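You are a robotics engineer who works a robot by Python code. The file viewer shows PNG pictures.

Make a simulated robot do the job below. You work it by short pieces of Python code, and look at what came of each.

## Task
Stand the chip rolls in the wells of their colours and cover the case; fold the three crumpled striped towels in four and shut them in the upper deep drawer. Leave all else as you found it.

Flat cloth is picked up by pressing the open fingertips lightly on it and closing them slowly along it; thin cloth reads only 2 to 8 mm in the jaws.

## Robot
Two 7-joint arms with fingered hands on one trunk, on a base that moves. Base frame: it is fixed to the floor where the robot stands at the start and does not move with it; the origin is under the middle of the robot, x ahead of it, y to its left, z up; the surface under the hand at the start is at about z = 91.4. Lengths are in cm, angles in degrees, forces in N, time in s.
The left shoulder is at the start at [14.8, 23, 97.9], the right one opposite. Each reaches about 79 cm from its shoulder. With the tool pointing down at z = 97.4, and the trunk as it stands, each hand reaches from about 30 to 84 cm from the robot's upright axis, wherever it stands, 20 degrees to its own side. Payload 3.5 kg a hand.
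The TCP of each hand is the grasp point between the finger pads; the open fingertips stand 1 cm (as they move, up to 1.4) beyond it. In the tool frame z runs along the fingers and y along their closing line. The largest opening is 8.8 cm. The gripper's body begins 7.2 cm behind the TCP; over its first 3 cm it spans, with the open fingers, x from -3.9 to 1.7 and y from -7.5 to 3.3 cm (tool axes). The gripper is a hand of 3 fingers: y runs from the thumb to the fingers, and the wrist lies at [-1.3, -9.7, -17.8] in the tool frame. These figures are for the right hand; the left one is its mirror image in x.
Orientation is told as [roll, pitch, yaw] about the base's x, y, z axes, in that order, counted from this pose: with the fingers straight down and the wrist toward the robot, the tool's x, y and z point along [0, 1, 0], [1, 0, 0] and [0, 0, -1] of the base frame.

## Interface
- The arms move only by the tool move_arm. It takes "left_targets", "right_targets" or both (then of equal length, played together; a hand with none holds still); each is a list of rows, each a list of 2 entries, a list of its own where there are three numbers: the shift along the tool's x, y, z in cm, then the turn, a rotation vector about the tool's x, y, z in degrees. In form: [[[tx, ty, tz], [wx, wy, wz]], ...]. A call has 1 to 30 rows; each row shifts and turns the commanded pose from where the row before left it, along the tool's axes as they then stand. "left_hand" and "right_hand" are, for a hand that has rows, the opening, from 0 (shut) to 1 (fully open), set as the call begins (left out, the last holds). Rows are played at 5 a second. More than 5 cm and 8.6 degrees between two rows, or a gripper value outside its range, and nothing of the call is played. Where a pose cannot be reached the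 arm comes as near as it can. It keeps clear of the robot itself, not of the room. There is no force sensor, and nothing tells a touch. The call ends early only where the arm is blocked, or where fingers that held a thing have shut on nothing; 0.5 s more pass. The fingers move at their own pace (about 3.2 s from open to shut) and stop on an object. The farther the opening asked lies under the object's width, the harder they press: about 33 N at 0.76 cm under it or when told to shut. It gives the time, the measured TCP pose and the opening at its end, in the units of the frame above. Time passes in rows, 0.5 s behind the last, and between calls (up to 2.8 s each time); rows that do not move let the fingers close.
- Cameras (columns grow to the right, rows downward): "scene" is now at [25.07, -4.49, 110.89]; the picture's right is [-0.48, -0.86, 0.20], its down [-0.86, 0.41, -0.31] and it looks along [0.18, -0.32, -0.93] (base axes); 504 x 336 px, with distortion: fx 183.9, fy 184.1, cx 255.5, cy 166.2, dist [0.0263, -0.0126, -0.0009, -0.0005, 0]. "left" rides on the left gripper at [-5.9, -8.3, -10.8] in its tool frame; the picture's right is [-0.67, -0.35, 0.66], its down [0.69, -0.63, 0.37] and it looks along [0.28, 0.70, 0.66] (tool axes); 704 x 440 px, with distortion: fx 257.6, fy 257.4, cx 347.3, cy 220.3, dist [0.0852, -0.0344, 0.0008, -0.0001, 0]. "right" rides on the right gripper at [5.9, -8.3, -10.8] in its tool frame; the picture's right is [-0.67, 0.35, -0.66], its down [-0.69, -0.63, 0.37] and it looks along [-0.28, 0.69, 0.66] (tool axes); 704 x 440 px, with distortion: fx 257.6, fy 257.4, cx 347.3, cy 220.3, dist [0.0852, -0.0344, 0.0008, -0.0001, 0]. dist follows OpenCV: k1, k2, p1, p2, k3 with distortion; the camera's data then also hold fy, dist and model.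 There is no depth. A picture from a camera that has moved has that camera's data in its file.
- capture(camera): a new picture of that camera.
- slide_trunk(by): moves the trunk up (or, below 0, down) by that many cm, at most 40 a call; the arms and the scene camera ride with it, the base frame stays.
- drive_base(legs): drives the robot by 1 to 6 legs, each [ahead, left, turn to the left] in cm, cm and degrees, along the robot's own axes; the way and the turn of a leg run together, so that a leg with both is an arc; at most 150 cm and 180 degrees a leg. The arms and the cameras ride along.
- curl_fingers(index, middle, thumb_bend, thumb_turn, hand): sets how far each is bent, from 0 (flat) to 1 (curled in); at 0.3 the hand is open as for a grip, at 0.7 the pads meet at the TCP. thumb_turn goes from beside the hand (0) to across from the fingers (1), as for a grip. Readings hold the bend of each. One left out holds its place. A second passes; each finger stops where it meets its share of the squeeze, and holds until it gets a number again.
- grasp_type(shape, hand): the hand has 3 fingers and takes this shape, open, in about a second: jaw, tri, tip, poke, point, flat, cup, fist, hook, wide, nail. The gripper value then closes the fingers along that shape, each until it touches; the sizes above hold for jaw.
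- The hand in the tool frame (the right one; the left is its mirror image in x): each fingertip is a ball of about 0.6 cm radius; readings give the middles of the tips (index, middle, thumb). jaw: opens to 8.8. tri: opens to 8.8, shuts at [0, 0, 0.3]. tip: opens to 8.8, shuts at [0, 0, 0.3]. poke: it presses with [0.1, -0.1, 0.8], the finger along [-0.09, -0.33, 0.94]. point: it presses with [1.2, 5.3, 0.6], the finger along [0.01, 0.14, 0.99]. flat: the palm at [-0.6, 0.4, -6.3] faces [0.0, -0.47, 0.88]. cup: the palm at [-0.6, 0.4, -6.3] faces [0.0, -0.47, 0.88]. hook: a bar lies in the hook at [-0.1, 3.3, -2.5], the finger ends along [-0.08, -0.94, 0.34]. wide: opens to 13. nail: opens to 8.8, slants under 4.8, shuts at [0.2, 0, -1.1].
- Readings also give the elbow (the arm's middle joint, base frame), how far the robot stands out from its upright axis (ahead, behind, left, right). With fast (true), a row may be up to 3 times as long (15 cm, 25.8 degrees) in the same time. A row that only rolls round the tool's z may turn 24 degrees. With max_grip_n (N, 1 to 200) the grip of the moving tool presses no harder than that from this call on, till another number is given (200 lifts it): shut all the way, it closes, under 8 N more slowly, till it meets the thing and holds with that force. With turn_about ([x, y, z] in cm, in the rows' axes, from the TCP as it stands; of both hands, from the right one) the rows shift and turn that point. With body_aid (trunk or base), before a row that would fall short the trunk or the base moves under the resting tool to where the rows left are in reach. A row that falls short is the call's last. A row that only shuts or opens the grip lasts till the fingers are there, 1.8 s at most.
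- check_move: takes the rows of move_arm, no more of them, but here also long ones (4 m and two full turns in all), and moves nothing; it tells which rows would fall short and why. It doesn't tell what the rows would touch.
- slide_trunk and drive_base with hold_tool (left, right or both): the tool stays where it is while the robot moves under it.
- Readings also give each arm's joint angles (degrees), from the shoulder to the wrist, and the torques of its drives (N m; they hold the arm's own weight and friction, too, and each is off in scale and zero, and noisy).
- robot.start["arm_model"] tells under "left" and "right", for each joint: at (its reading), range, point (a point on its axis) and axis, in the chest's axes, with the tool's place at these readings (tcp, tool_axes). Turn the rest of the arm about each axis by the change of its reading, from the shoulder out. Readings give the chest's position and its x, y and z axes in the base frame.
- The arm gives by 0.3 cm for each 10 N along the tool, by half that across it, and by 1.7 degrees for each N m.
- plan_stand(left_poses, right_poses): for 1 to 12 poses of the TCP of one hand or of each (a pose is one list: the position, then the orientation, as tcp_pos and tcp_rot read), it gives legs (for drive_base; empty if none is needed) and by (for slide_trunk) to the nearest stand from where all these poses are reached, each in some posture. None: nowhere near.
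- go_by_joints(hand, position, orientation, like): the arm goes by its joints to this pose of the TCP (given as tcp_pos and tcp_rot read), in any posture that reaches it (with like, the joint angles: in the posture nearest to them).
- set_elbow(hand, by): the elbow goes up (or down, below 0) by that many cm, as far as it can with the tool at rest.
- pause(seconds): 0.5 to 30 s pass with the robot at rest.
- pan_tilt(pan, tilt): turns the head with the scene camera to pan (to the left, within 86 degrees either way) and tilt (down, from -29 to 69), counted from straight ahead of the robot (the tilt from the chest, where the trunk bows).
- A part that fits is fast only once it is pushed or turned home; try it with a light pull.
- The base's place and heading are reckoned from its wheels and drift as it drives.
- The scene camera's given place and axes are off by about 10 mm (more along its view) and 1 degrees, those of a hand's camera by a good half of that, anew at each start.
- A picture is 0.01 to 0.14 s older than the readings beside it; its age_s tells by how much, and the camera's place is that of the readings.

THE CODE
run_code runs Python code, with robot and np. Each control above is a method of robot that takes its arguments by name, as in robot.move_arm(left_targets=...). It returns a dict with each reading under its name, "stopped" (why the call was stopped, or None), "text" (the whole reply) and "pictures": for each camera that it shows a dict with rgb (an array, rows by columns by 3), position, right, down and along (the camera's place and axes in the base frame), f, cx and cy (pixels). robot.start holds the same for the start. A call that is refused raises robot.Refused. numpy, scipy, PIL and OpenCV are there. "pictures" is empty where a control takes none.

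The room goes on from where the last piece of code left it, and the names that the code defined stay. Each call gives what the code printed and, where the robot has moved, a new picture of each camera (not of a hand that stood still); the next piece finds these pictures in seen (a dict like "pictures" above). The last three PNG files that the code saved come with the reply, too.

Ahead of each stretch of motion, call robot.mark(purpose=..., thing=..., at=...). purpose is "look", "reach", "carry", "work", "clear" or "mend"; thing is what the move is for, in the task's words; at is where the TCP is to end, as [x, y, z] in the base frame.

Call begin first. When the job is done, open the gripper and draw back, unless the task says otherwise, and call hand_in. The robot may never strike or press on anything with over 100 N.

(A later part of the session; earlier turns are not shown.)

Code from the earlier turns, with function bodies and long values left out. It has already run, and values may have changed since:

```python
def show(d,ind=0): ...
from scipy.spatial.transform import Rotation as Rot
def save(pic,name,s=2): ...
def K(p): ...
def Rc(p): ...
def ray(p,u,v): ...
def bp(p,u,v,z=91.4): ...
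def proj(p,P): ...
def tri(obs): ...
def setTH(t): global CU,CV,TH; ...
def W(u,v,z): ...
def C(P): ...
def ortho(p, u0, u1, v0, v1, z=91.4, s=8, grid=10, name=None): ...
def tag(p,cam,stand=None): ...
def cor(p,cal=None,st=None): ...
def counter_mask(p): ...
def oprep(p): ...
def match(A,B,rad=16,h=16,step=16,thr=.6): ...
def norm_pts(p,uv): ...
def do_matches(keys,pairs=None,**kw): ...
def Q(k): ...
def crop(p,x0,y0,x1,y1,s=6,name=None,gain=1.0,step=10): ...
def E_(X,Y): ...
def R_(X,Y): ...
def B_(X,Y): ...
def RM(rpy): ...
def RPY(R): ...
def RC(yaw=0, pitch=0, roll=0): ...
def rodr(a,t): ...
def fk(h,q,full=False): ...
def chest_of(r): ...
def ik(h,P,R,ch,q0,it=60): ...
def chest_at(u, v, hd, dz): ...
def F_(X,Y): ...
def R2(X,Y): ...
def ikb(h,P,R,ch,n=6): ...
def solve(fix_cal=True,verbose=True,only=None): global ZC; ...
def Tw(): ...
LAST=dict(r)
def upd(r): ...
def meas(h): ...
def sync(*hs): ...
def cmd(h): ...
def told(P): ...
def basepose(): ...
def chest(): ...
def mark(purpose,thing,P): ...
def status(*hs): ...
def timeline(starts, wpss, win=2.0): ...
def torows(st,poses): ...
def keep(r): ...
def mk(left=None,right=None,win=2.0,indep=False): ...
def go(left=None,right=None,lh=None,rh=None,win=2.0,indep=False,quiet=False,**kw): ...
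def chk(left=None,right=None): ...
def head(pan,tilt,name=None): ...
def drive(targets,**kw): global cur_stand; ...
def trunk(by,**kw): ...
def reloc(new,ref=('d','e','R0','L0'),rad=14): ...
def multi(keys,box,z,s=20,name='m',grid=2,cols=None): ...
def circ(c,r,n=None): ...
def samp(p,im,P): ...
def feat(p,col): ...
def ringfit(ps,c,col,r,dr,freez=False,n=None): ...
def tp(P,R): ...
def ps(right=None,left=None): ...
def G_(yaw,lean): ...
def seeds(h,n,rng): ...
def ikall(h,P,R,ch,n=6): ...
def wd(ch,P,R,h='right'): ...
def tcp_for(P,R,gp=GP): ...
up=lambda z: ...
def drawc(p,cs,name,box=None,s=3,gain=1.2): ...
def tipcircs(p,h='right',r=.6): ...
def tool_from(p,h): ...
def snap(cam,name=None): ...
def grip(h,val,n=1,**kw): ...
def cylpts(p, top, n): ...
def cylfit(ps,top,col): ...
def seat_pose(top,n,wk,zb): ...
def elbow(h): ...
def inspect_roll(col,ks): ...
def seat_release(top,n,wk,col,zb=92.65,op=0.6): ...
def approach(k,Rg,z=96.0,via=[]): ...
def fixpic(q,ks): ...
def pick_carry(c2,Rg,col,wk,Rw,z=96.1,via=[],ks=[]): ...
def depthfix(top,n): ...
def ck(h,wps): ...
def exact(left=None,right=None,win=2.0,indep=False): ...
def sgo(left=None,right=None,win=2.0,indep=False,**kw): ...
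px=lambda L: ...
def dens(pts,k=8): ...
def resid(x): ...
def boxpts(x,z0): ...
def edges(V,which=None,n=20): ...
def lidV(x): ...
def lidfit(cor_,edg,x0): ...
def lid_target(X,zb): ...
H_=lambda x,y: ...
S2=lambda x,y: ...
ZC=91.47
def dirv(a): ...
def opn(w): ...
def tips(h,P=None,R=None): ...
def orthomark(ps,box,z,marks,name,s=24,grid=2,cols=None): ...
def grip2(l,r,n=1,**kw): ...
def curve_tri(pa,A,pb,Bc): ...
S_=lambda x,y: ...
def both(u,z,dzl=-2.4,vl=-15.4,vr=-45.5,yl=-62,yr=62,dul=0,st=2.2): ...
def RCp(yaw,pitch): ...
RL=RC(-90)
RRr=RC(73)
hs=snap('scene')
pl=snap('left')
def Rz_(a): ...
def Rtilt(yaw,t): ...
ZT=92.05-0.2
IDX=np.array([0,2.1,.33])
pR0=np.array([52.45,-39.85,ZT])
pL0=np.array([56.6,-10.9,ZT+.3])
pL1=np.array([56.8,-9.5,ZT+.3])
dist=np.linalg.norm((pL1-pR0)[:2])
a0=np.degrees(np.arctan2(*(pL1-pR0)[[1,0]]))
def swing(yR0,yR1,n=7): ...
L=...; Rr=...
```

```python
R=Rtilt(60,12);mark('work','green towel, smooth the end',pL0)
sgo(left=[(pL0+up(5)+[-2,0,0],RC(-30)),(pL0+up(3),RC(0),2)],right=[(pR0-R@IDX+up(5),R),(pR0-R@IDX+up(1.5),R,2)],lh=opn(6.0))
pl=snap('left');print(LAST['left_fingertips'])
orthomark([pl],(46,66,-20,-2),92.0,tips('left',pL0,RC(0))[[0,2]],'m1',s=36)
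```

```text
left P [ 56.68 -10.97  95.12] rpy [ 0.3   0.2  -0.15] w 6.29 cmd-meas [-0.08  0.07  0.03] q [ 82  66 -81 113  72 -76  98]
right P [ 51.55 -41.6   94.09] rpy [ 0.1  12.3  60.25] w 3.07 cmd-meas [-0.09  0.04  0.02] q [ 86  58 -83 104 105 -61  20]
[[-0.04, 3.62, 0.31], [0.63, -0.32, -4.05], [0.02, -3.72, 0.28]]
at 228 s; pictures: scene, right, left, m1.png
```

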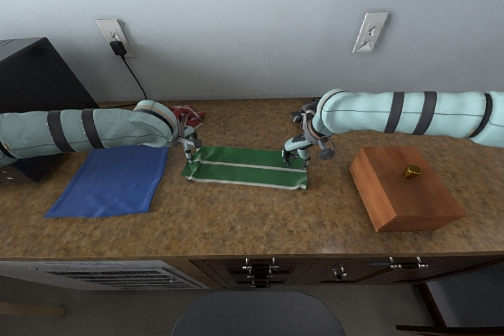

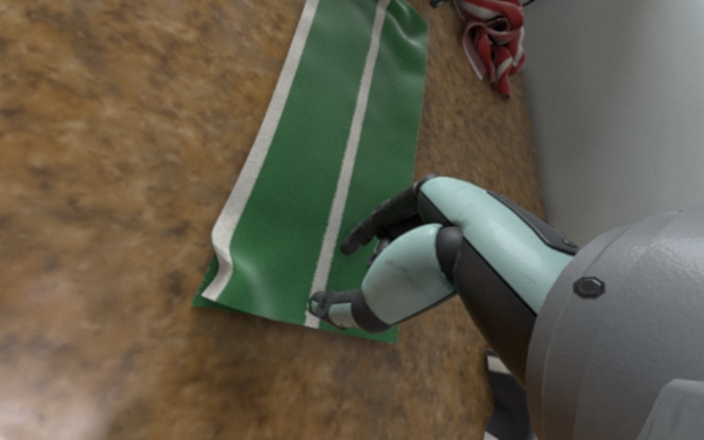

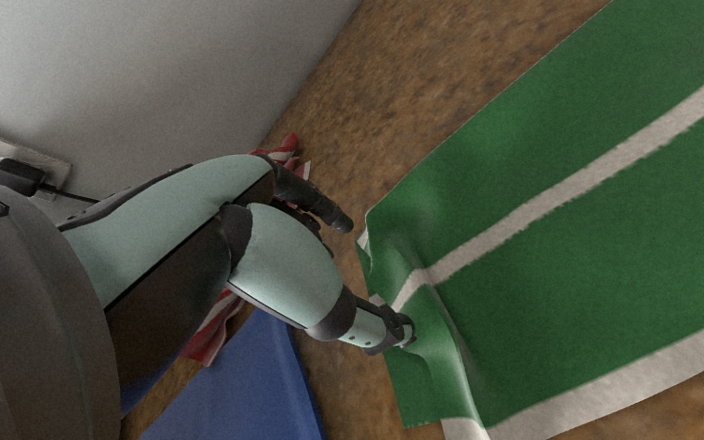

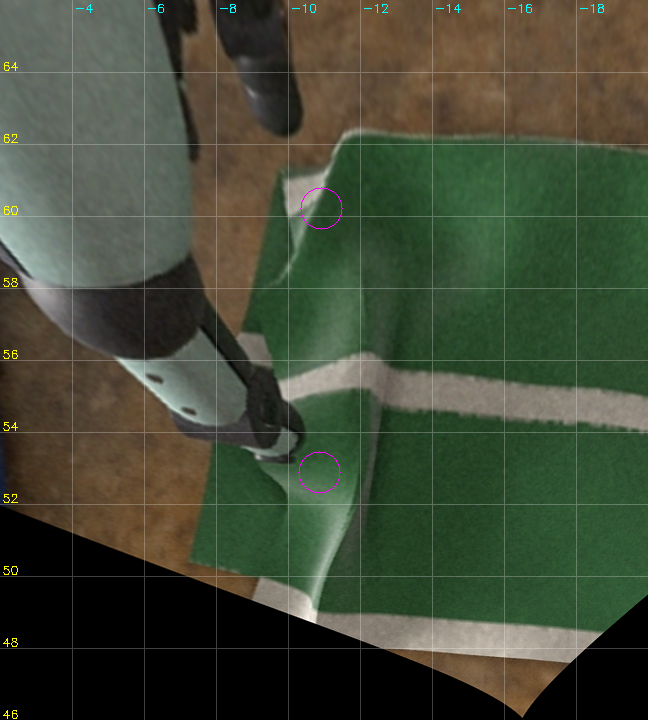

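```python
pL0=np.array([54.6,-10.25,ZT+.35]);pL1=np.array([54.8,-8.85,ZT+.35])
go(left=[(pL0+up(2),RC(-4),1,2.5),(pL0,RC(-4),1.0)],right=[(pR0-R@IDX,R,1),(pR0-R@IDX,R,1)],lh=opn(4.2),win=1.5)
go(left=[(pL1,RC(-8),.5)],win=1.5)
pl=snap('left');pr=snap('right');hs=snap('scene');crop(pl,300,170,560,440,s=3,name='c1',gain=1.3)
orthomark([hs],(40,66,-52,-4),91.75,[],'m1',s=20,grid=4)
```

```text
left P [ 54.6  -10.29  92.49] rpy [ 0.3   0.1  -3.95] w 4.12 cmd-meas [ 0.    0.04 -0.29] q [ 78  68 -83 116  66 -70  96]
right P [ 51.58 -41.46  92.94] rpy [-0.1  11.6  60.15] w 2.86 cmd-meas [-0.12 -0.11 -0.33] q [ 84  57 -83 103 103 -59  20]
left P [54.77 -9.13 92.54] rpy [-0.2   0.1  -8.05] w 4.29 cmd-meas [ 0.03  0.28 -0.34] q [ 77  71 -82 115  66 -64  88]
at 231 s; pictures: scene, right, left, c1.png, m1.png
```

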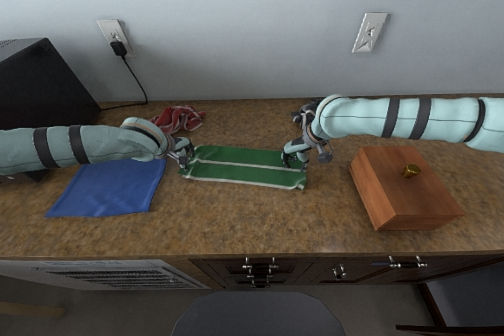

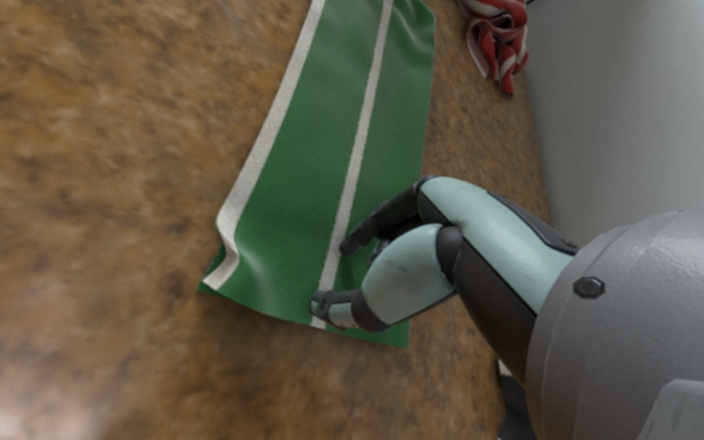

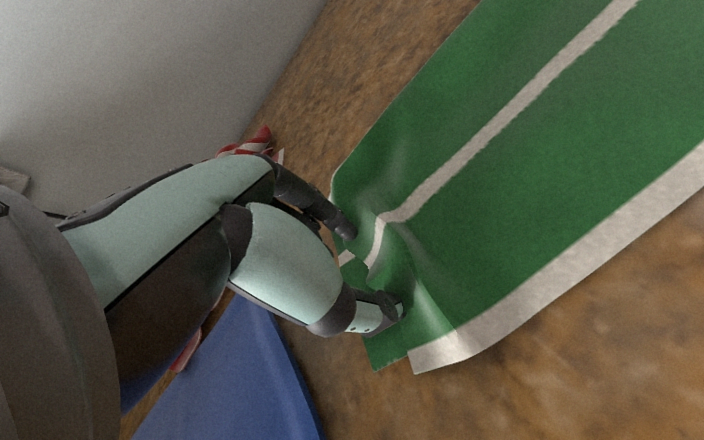

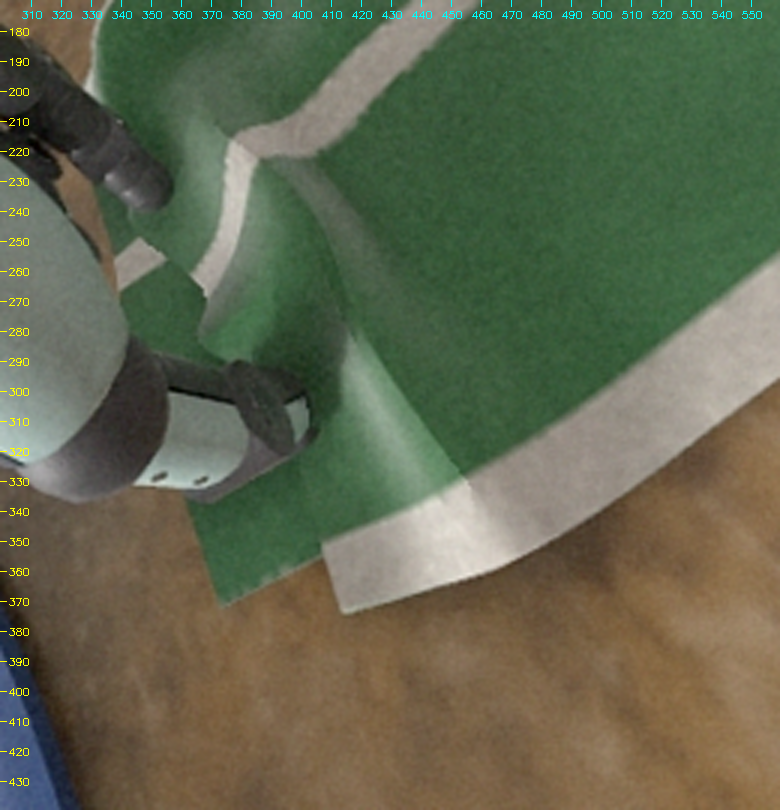

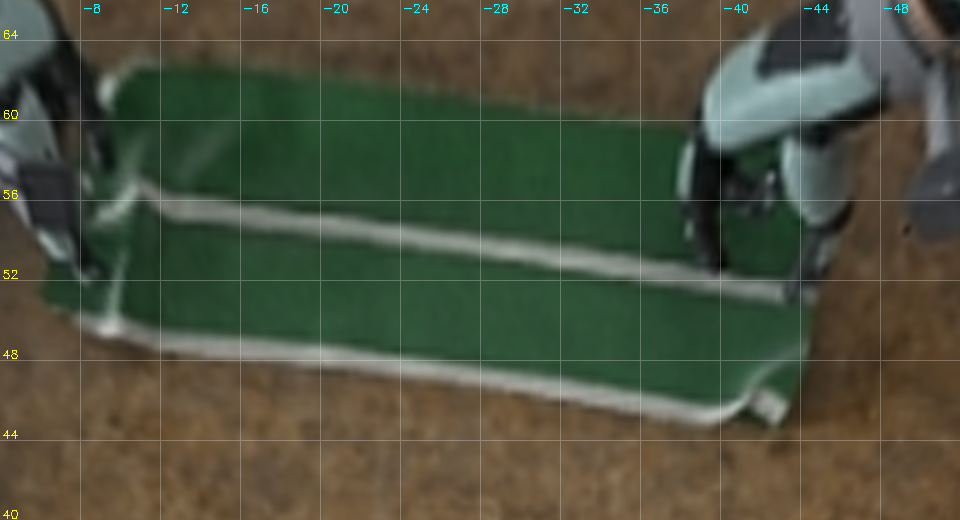

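```python
dist=np.linalg.norm((pL1-pR0)[:2]);a0=np.degrees(np.arctan2(*(pL1-pR0)[[1,0]]));a1=a0-82;d1=dist-1.0
pRf=np.array([29.9,-11.0,ZT]);pLf=pRf+dirv(a1)*d1;pLf[2]=pL1[2]
L=[];Rr=[]
for s in np.linspace(0,1,9)[1:]:
    a=a0+(a1-a0)*s;pl_=pL1+(pLf-pL1)*s;pr_=pl_-dirv(a)*(dist-1.0*min(1,6*s));pr_[2]=ZT
    R=Rtilt(60+10*s,12);L.append((pl_,RC(-8+a-a0),2.2));Rr.append((pr_-R@IDX,R,2.2))
mark('work','green towel, turn the strip',Rr[-1][0])
sgo(left=L,right=Rr,win=1.5)
hs=snap('scene');pl=snap('left');pr=snap('right');save(hs,'c1')
```

```text
left P [59.87 -9.15 92.56] rpy [ -0.1    0.   -90.05] w 3.99 cmd-meas [ 0.05  0.07 -0.36] q [ 74  54 -68  66 144 -80 -50]
right P [ 29.21 -12.91  92.96] rpy [-0.2  11.6  70.15] w 2.96 cmd-meas [ 0.01  0.04 -0.35] q [ 98   8 -85 106  85 -74  75]
at 236 s; pictures: scene, right, left, c1.png
```

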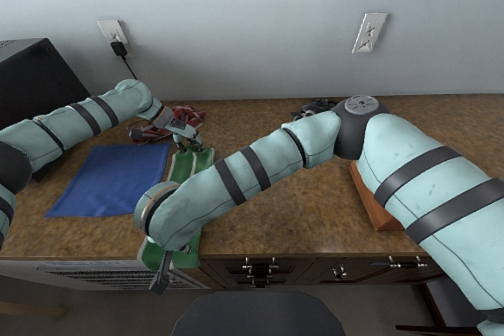

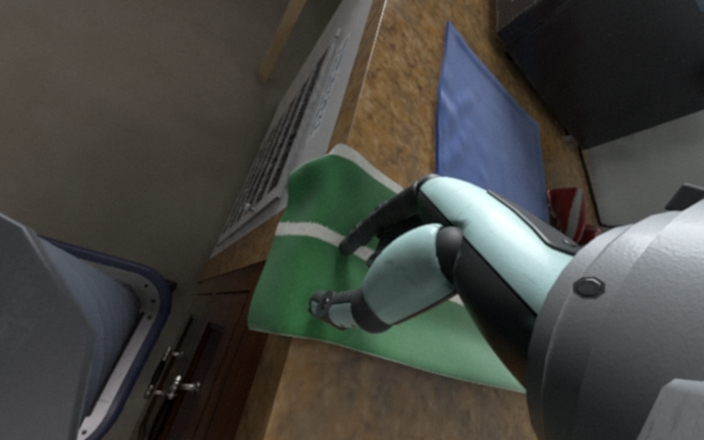

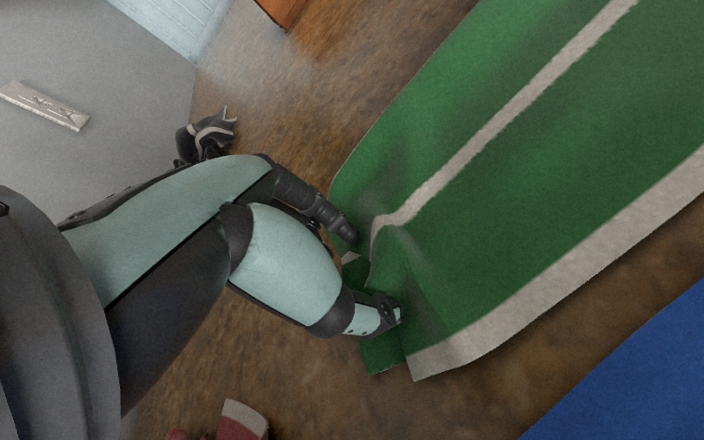

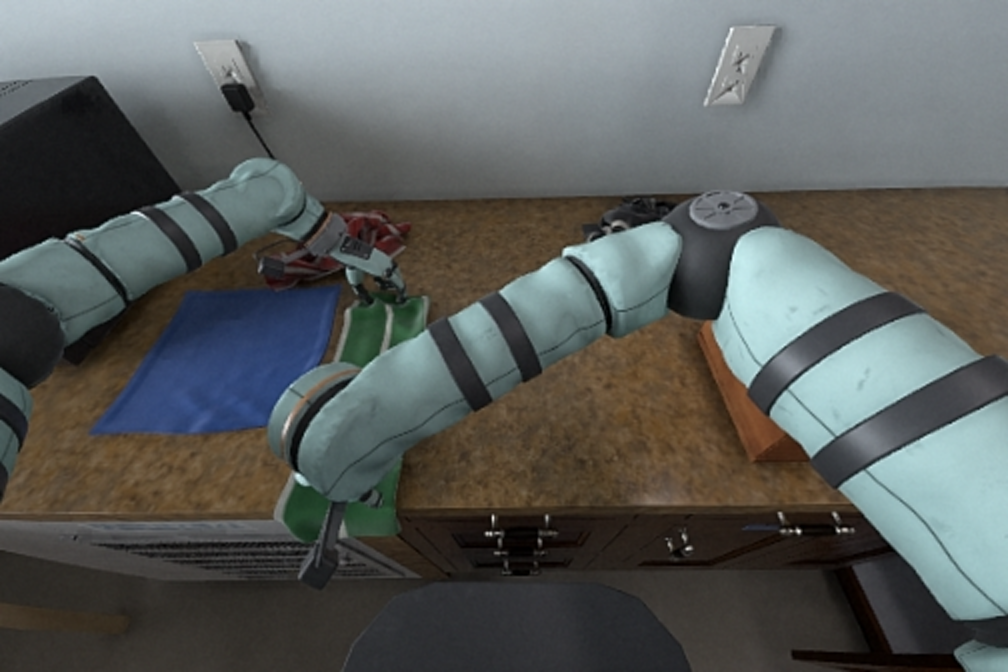

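```python
PLc,RLc=cmd('left');PRc,RRc=cmd('right')
mark('clear','green towel',PLc+up(10))
L=[(PLc+up(4),RLc,2.5),([60,-16,104],RC(-55)),([60,-26,106],RC(-5))]
Rr=[(PRc+up(4),RRc,2.5),([42,-26,106],RC(62)),([58,-47,110],RC(55))]
sgo(left=L,right=Rr,lh=opn(3.2),rh=opn(3.2))
hs=snap('scene','q');orthomark([hs],(20,66,-24,2),91.75,[],'m1',s=20,grid=4)
mark('reach','dark towel corners',[62,-45,104])
drive([(2.8,-48,0)]);trunk(-5);status()
head(-5,30,'r');snap('left','L5');snap('right','R16')
reloc(['r','L5','R16'],ref=('d','g','L1','R0','p'))
multi(['L5','R16','L1','R2'],(64,92,-72,-40),91.8,s=18,name='m2',cols=2)
```

```text
STOPPED: stopped in row 4 (left hand): the held thing left the tool; the commanded pose is now the measured one
left P [ 59.98 -10.62  97.91] rpy [ -0.2    0.1  -82.15] w 3.25 cmd-meas [  0.02 -15.38   8.09] q [ 79  59 -71  75 142 -74 -38]
right P [ 32.23 -15.78  98.69] rpy [-0.2   9.4  68.25] w 3.44 cmd-meas [ 25.77 -31.22  11.31] q [101  18 -80 113  91 -75  74]
time: 237.1
left_tcp_pos: [61.05, 7.82, 97.91]
left_tcp_rot: [-0.2, 0.1, -64.5]
left_grip_width: 3.25
left_shape: tip
left_bend: [0.55, 0.93, 0.56, 1.0]
left_fingertips: [[0.02, 2.22, 0.26], [0.63, -0.32, -4.05], [0.03, -2.35, 0.25]]
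left_joint angles: [79.4, 59.2, -70.7, 74.9, 142.3, -74.5, -37.6]
left_joint torques: [12.3, 5.61, 5.52, 0.26, 0.27, 0.26, 0.04]
left_elbow: [29.5, 21.2, 118.3]
right_tcp_pos: [36.17, -5.51, 98.69]
right_tcp_rot: [-0.2, 9.4, 85.9]
right_grip_width: 3.44
right_shape: tip
right_bend: [0.55, 0.93, 0.53, 1.0]
right_fingertips: [[-0.01, 2.21, 0.36], [-0.71, -0.3, -4.02
Traceback (most recent call last):
  File "code87", line 6, in <module>
    sgo(left=L,right=Rr,lh=opn(3.2),rh=opn(3.2))
    ~~~^^^^^^^^^^^^^^^^^^^^^^^^^^^^^^^^^^^^^^^^^
  File "code48", line 10, in sgo
    return go(left=left,right=right,win=win,indep=indep,**kw)
  File "code14", line 109, in go
    status(*hs);print(r['text'][:600]);sync(*hs);raise RuntimeError('move fell short')
                                                 ^^^^^^^^^^^^^^^^^^^^^^^^^^^^^^^^^^^^^
RuntimeError: move fell short
at 237 s; pictures: scene, right, left
```

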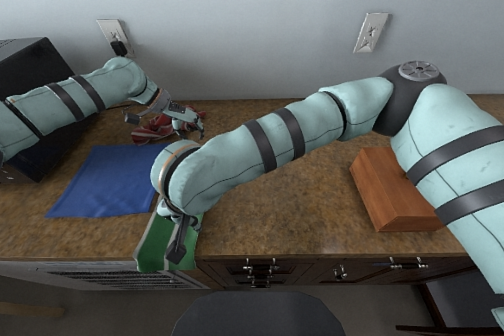

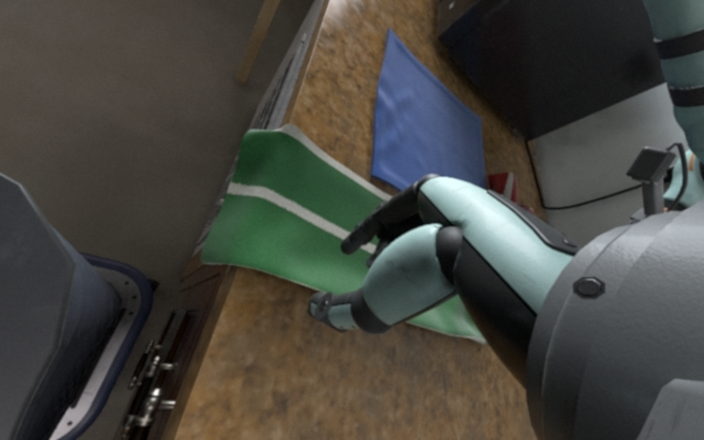

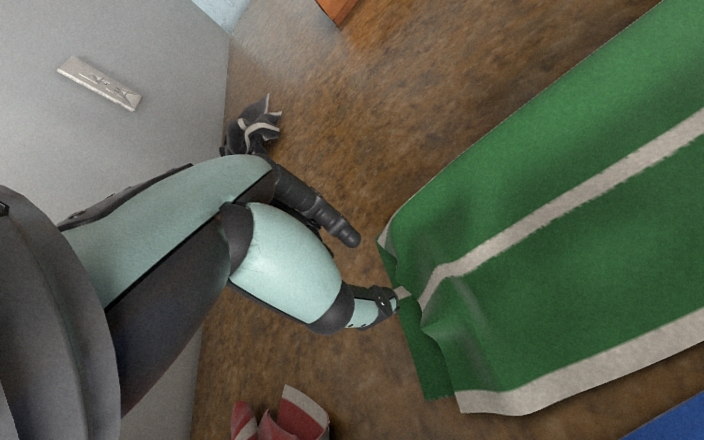

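```python
sync()
L=[([60,-17,104],RC(-55)),([60,-26,106],RC(-5))]
Rr=[([42,-26,106],RC(62)),([58,-47,110],RC(55))]
sgo(left=L,right=Rr)
hs=snap('scene','q');orthomark([hs],(20,66,-24,2),91.75,[],'m1',s=20,grid=4)
mark('reach','dark towel corners',[62,-45,104])
drive([(2.8,-48,0)]);trunk(-5);status()
head(-5,30,'r');snap('left','L5');snap('right','R16')
reloc(['r','L5','R16'],ref=('d','g','L1','R0','p'))
multi(['L5','R16','L1','R2'],(64,92,-72,-40),91.8,s=18,name='m2',cols=2)
```

```text
left P [ 60.02 -26.16 105.98] rpy [ 0.1   0.   -5.25] w 3.25 cmd-meas [-0.02  0.16  0.02] q [115  45 -99  95  94 -70  97]
right P [ 57.96 -47.23 109.95] rpy [-0.   -0.2  55.05] w 3.43 cmd-meas [0.04 0.23 0.05] q [ 86  67 -61  94 124 -74  11]
[[-0.6572201408438504, -17.99476144785069, 0.25302158645363804]] -> [  2.7  -48.04  -0.25]
trunk [-20.4, 25.0] [  4.95 -48.32 112.75]
left P [ 59.05 -44.13 101.15] rpy [ 0.1  -0.1  -5.05] w 3.25 cmd-meas [0. 0. 0.] q [109  48 -85 100  92 -84 102]
right P [ 57.11 -65.17 105.19] rpy [ 0.   -0.4  55.25] w 3.43 cmd-meas [0. 0. 0.] q [ 81  67 -49  99 121 -81  18]
{4: array([ -0.65,   0.59, -17.59])}
{('r', 'd'): (113, 0.07), ('r', 'g'): (118, 0.1), ('r', 'L1'): (38, 0.04), ('r', 'R0'): (84, 0.05), ('r', 'p'): (157, 0.04), ('L5', 'd'): (13, 0.06), ('L5', 'g'): (13, 0.09), ('L5', 'L1'): (10, 0.03), ('L5', 'R0'): (13, 0.06), ('L5', 'p'): (13, 0.07), ('R16', 'd'): (33, 0.06), ('R16', 'g'): (33, 0.04), ('R16', 'L1'): (27, 0.04), ('R16', 'R0'): (34, 0.03), ('R16', 'p'): (31, 0.03)}
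base [  2.67 -47.87  -0.19]
at 245 s; pictures: scene, right, left, m1.png, m2.png
```

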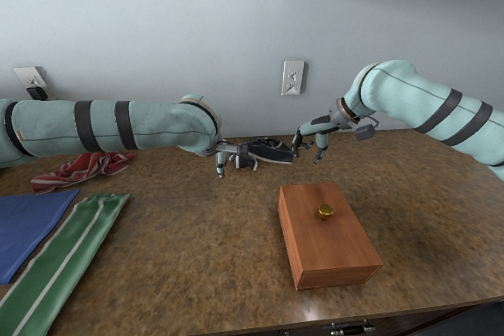

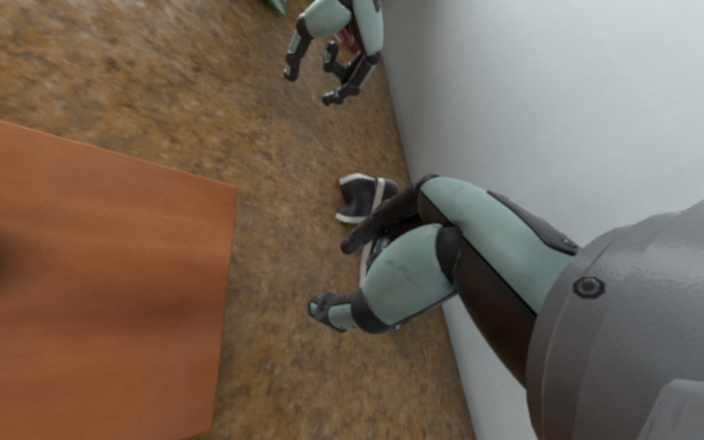

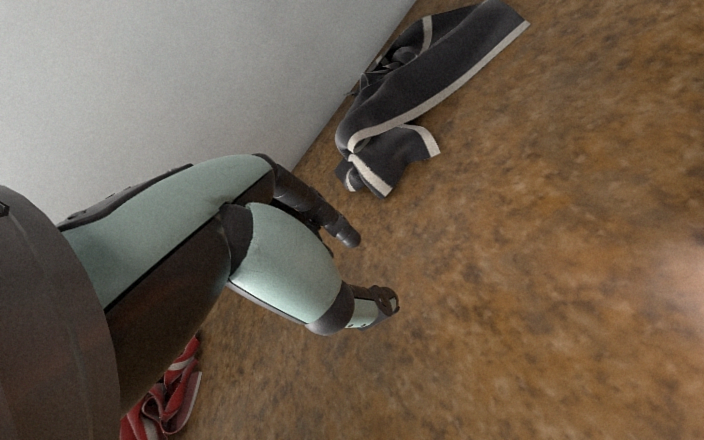

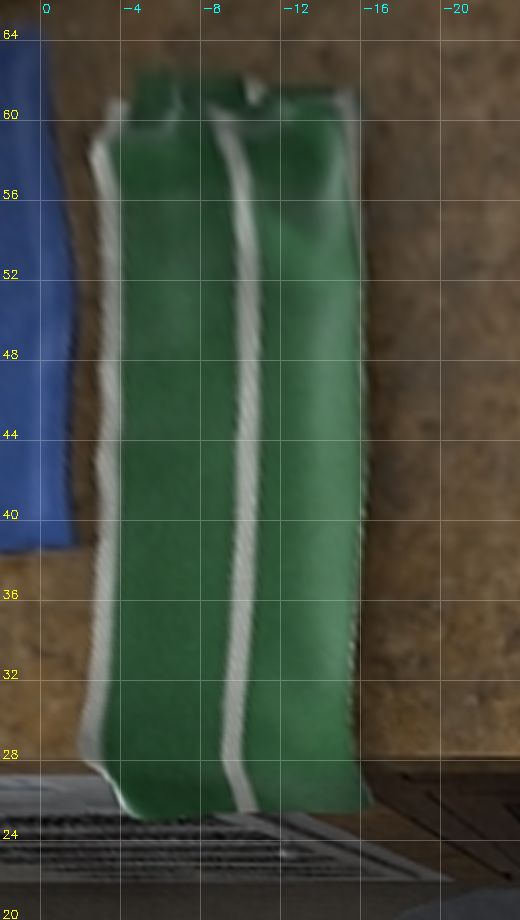

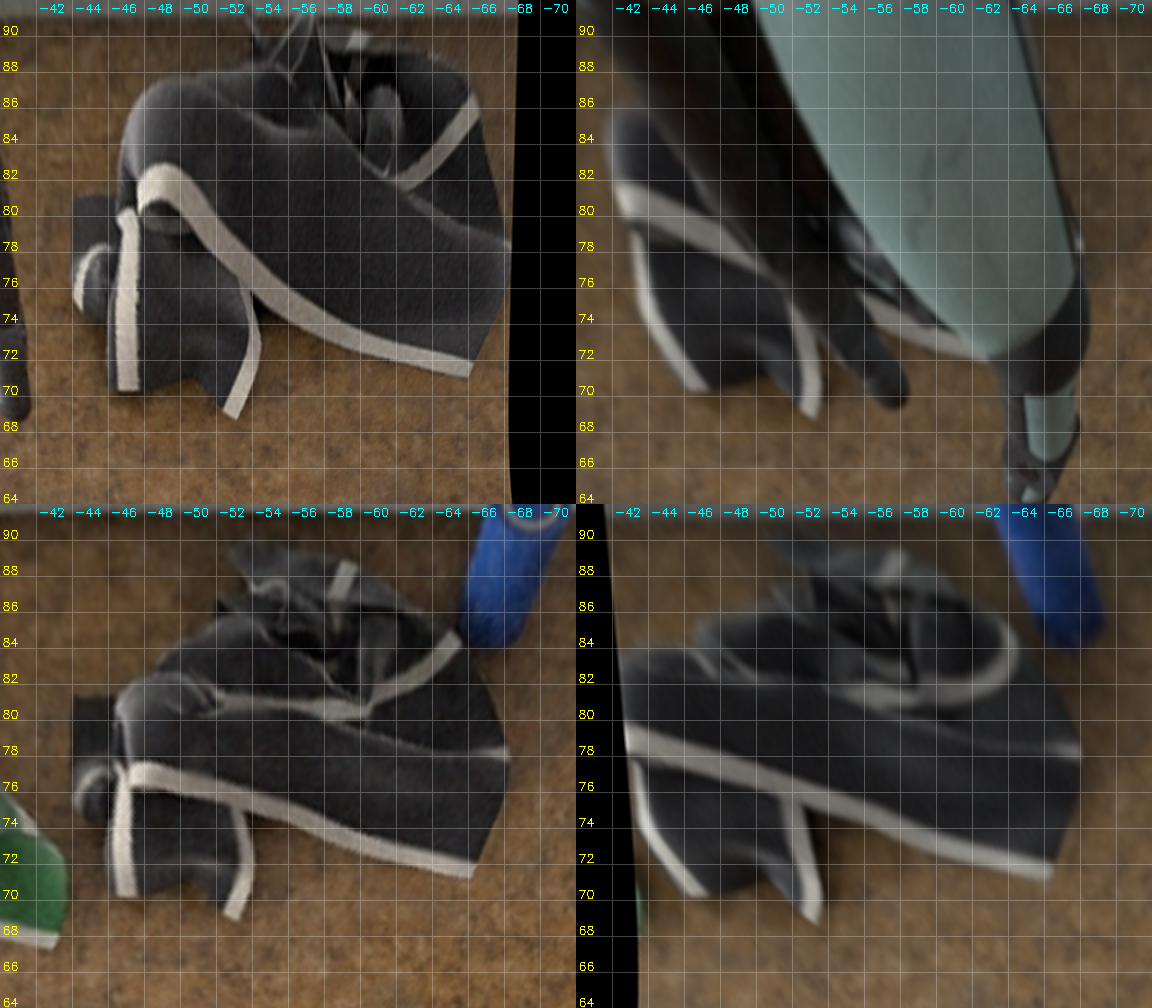

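```python
sync()
status()
```

```text
left P [ 59.09 -43.96 100.99] rpy [ 0.12  0.12 -4.95] w 3.25 cmd-meas [0. 0. 0.] q [109  48 -85 100  92 -84 102]
right P [ 57.43 -65.08 105.02] rpy [ 0.11 -0.38 55.33] w 3.43 cmd-meas [0. 0. 0.] q [ 81  67 -49  98 121 -81  17]
at 245 s; pictures: none, as the robot has not moved
```

```python
a=snap('left','La');b=snap('right','Ra');c=snap('scene','Sa')
orthomark(['La','Ra','Sa'],(58,92,-74,-40),ZC+0.3,[(68.8,-53.1),(71.2,-66.2)],'m',s=16)
save(a,'La');save(b,'Ra')
```

```text
at 245 s; pictures: m.png, La.png, Ra.png
```

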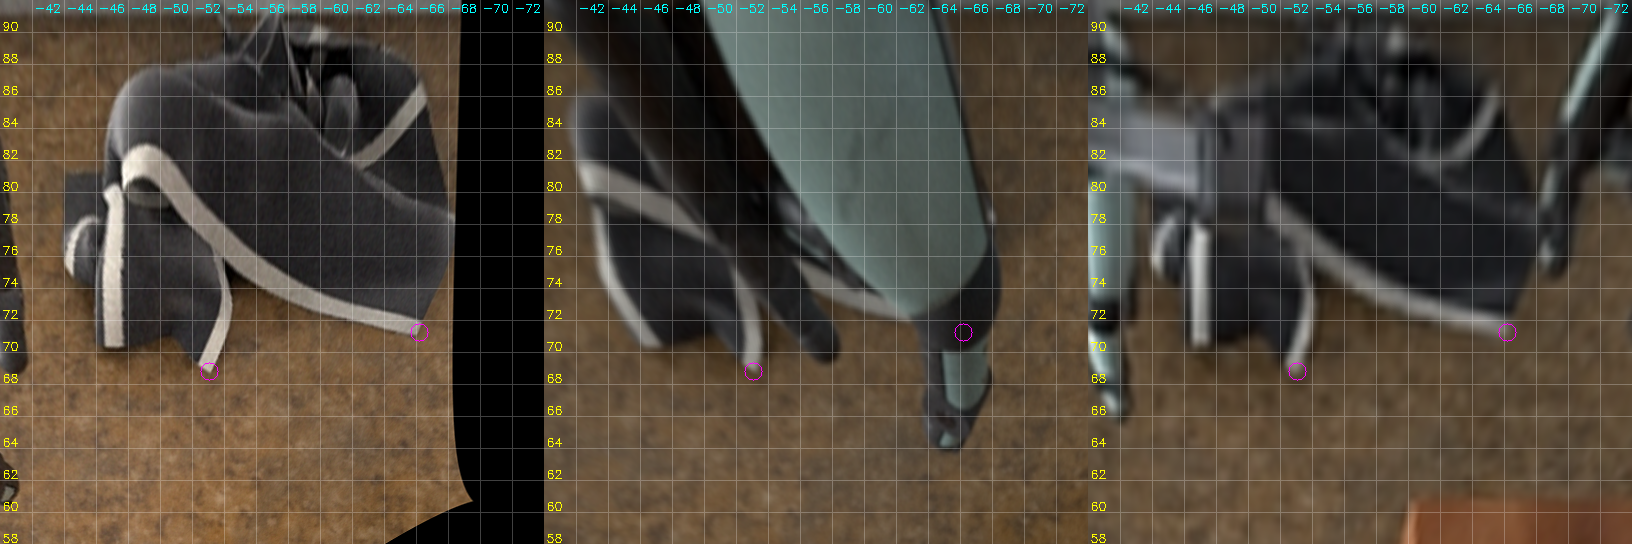

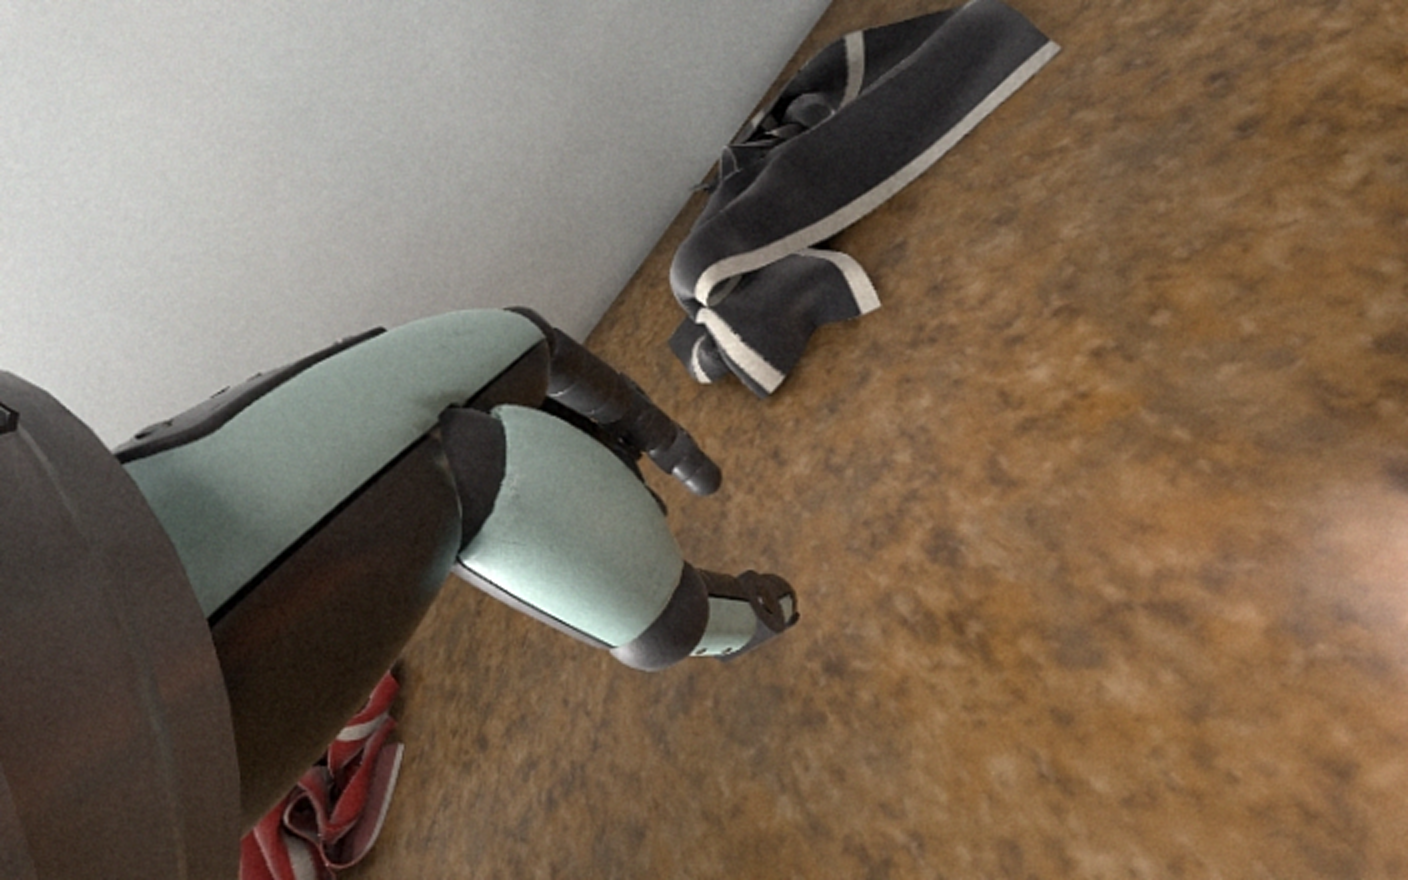

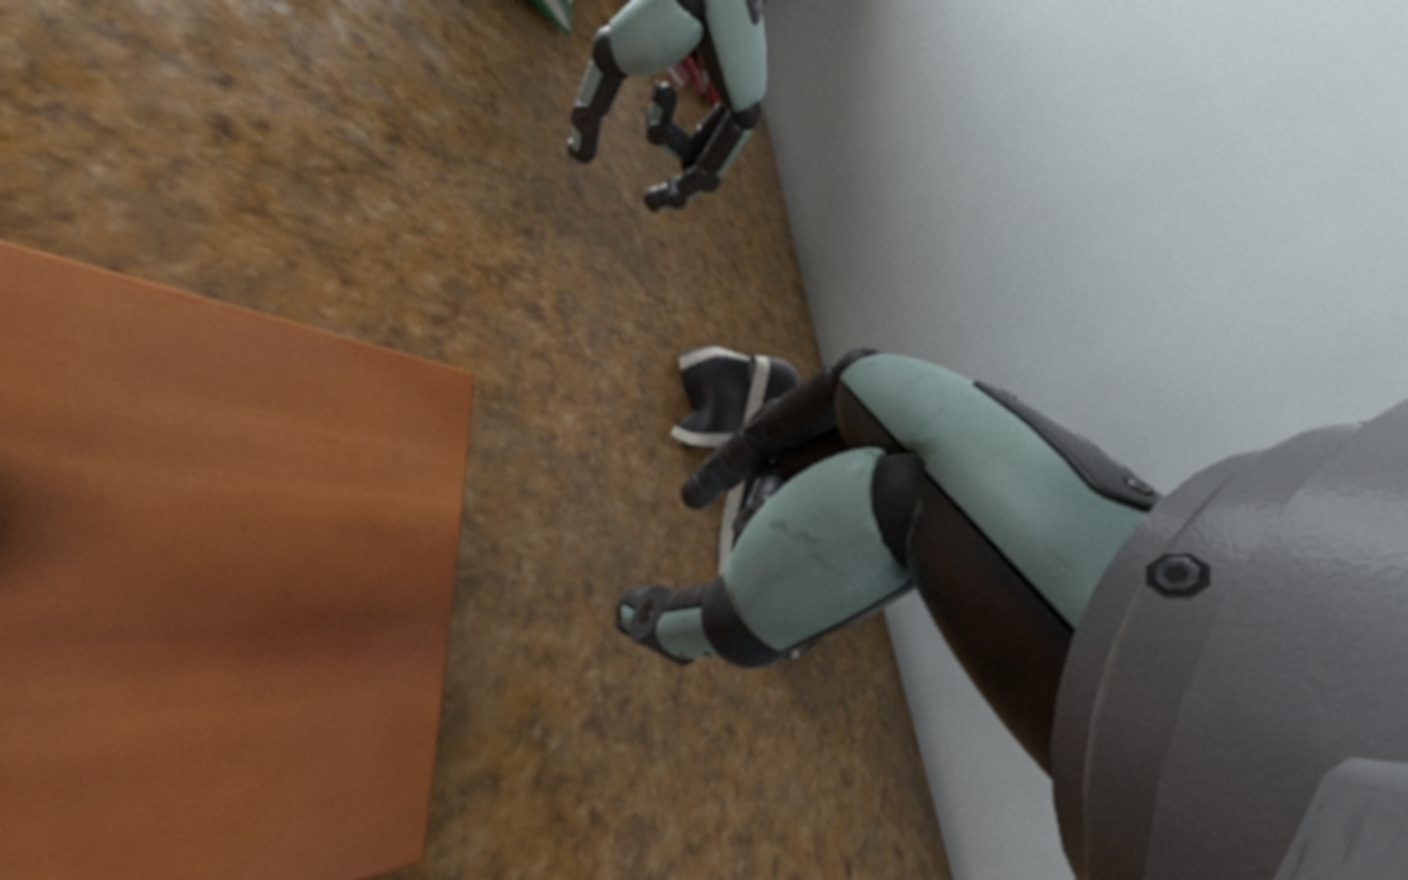

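```python
print(LAST['left_fingertips'],LAST['right_fingertips'])
D1=np.array([68.8,-53.1,0]);D2=np.array([71.2,-66.2,0])
yl,yr=4,56
PL=D1+1.1*dirv(17)+2.2*dirv(yl);PR=D2+1.1*dirv(29)+2.2*dirv(yr)
print(PL,PR)
Lw=[(PL+up(98)-3*dirv(-35),RC(yl),3.5),(PL+up(94.3),RC(yl),2.0)]
Rw=[(PR+up(100.5)-3*dirv(0),RC(yr),3.5),(PR+up(94.3),RC(yr),2.0)]
print(exact(Lw,Rw));print(exact([(PL+up(92.1),RC(yl),3)],[(PR+up(92.1),RC(yr),3)]))
mark('reach','dark striped towel, two corners',PR+up(92.2))
sgo(left=Lw,right=Rw)
a=snap('left','Lb');b=snap('right','Rb');c=snap('scene','Sb')
T=[t for h in('left','right') for t in tips(h)[[0,2]]];print(np.round(T,2))
orthomark(['Lb','Rb','Sb'],(62,86,-72,-44),ZC+0.3,T,'m',s=18)
save(a,'La');save(b,'Ra')
```

```text
[[0.02, 2.22, 0.26], [0.63, -0.32, -4.05], [0.03, -2.35, 0.25]] [[-0.01, 2.21, 0.36], [-0.71, -0.3, -4.02], [0.04, -2.27, 0.34]]
[ 72.05 -52.62   0.  ] [ 73.39 -63.84   0.  ]
True
True
left P [ 72.16 -52.68  94.35] rpy [ 0.2  -0.1   3.81] w 3.25 cmd-meas [-0.12  0.06 -0.05] q [104   9 -83  34  89 -74  78]
right P [ 73.25 -63.89  94.2 ] rpy [-0.2   0.1  55.81] w 3.43 cmd-meas [0.15 0.05 0.1 ] q [ 86  34 -48  36 115 -80 -20]
[[ 74.31 -52.56  94.08]
 [ 69.75 -52.85  94.09]
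 [ 74.65 -62.14  93.87]
 [ 72.09 -65.82  93.89]]
at 248 s; pictures: scene, right, left, m.png, La.png, Ra.png
```

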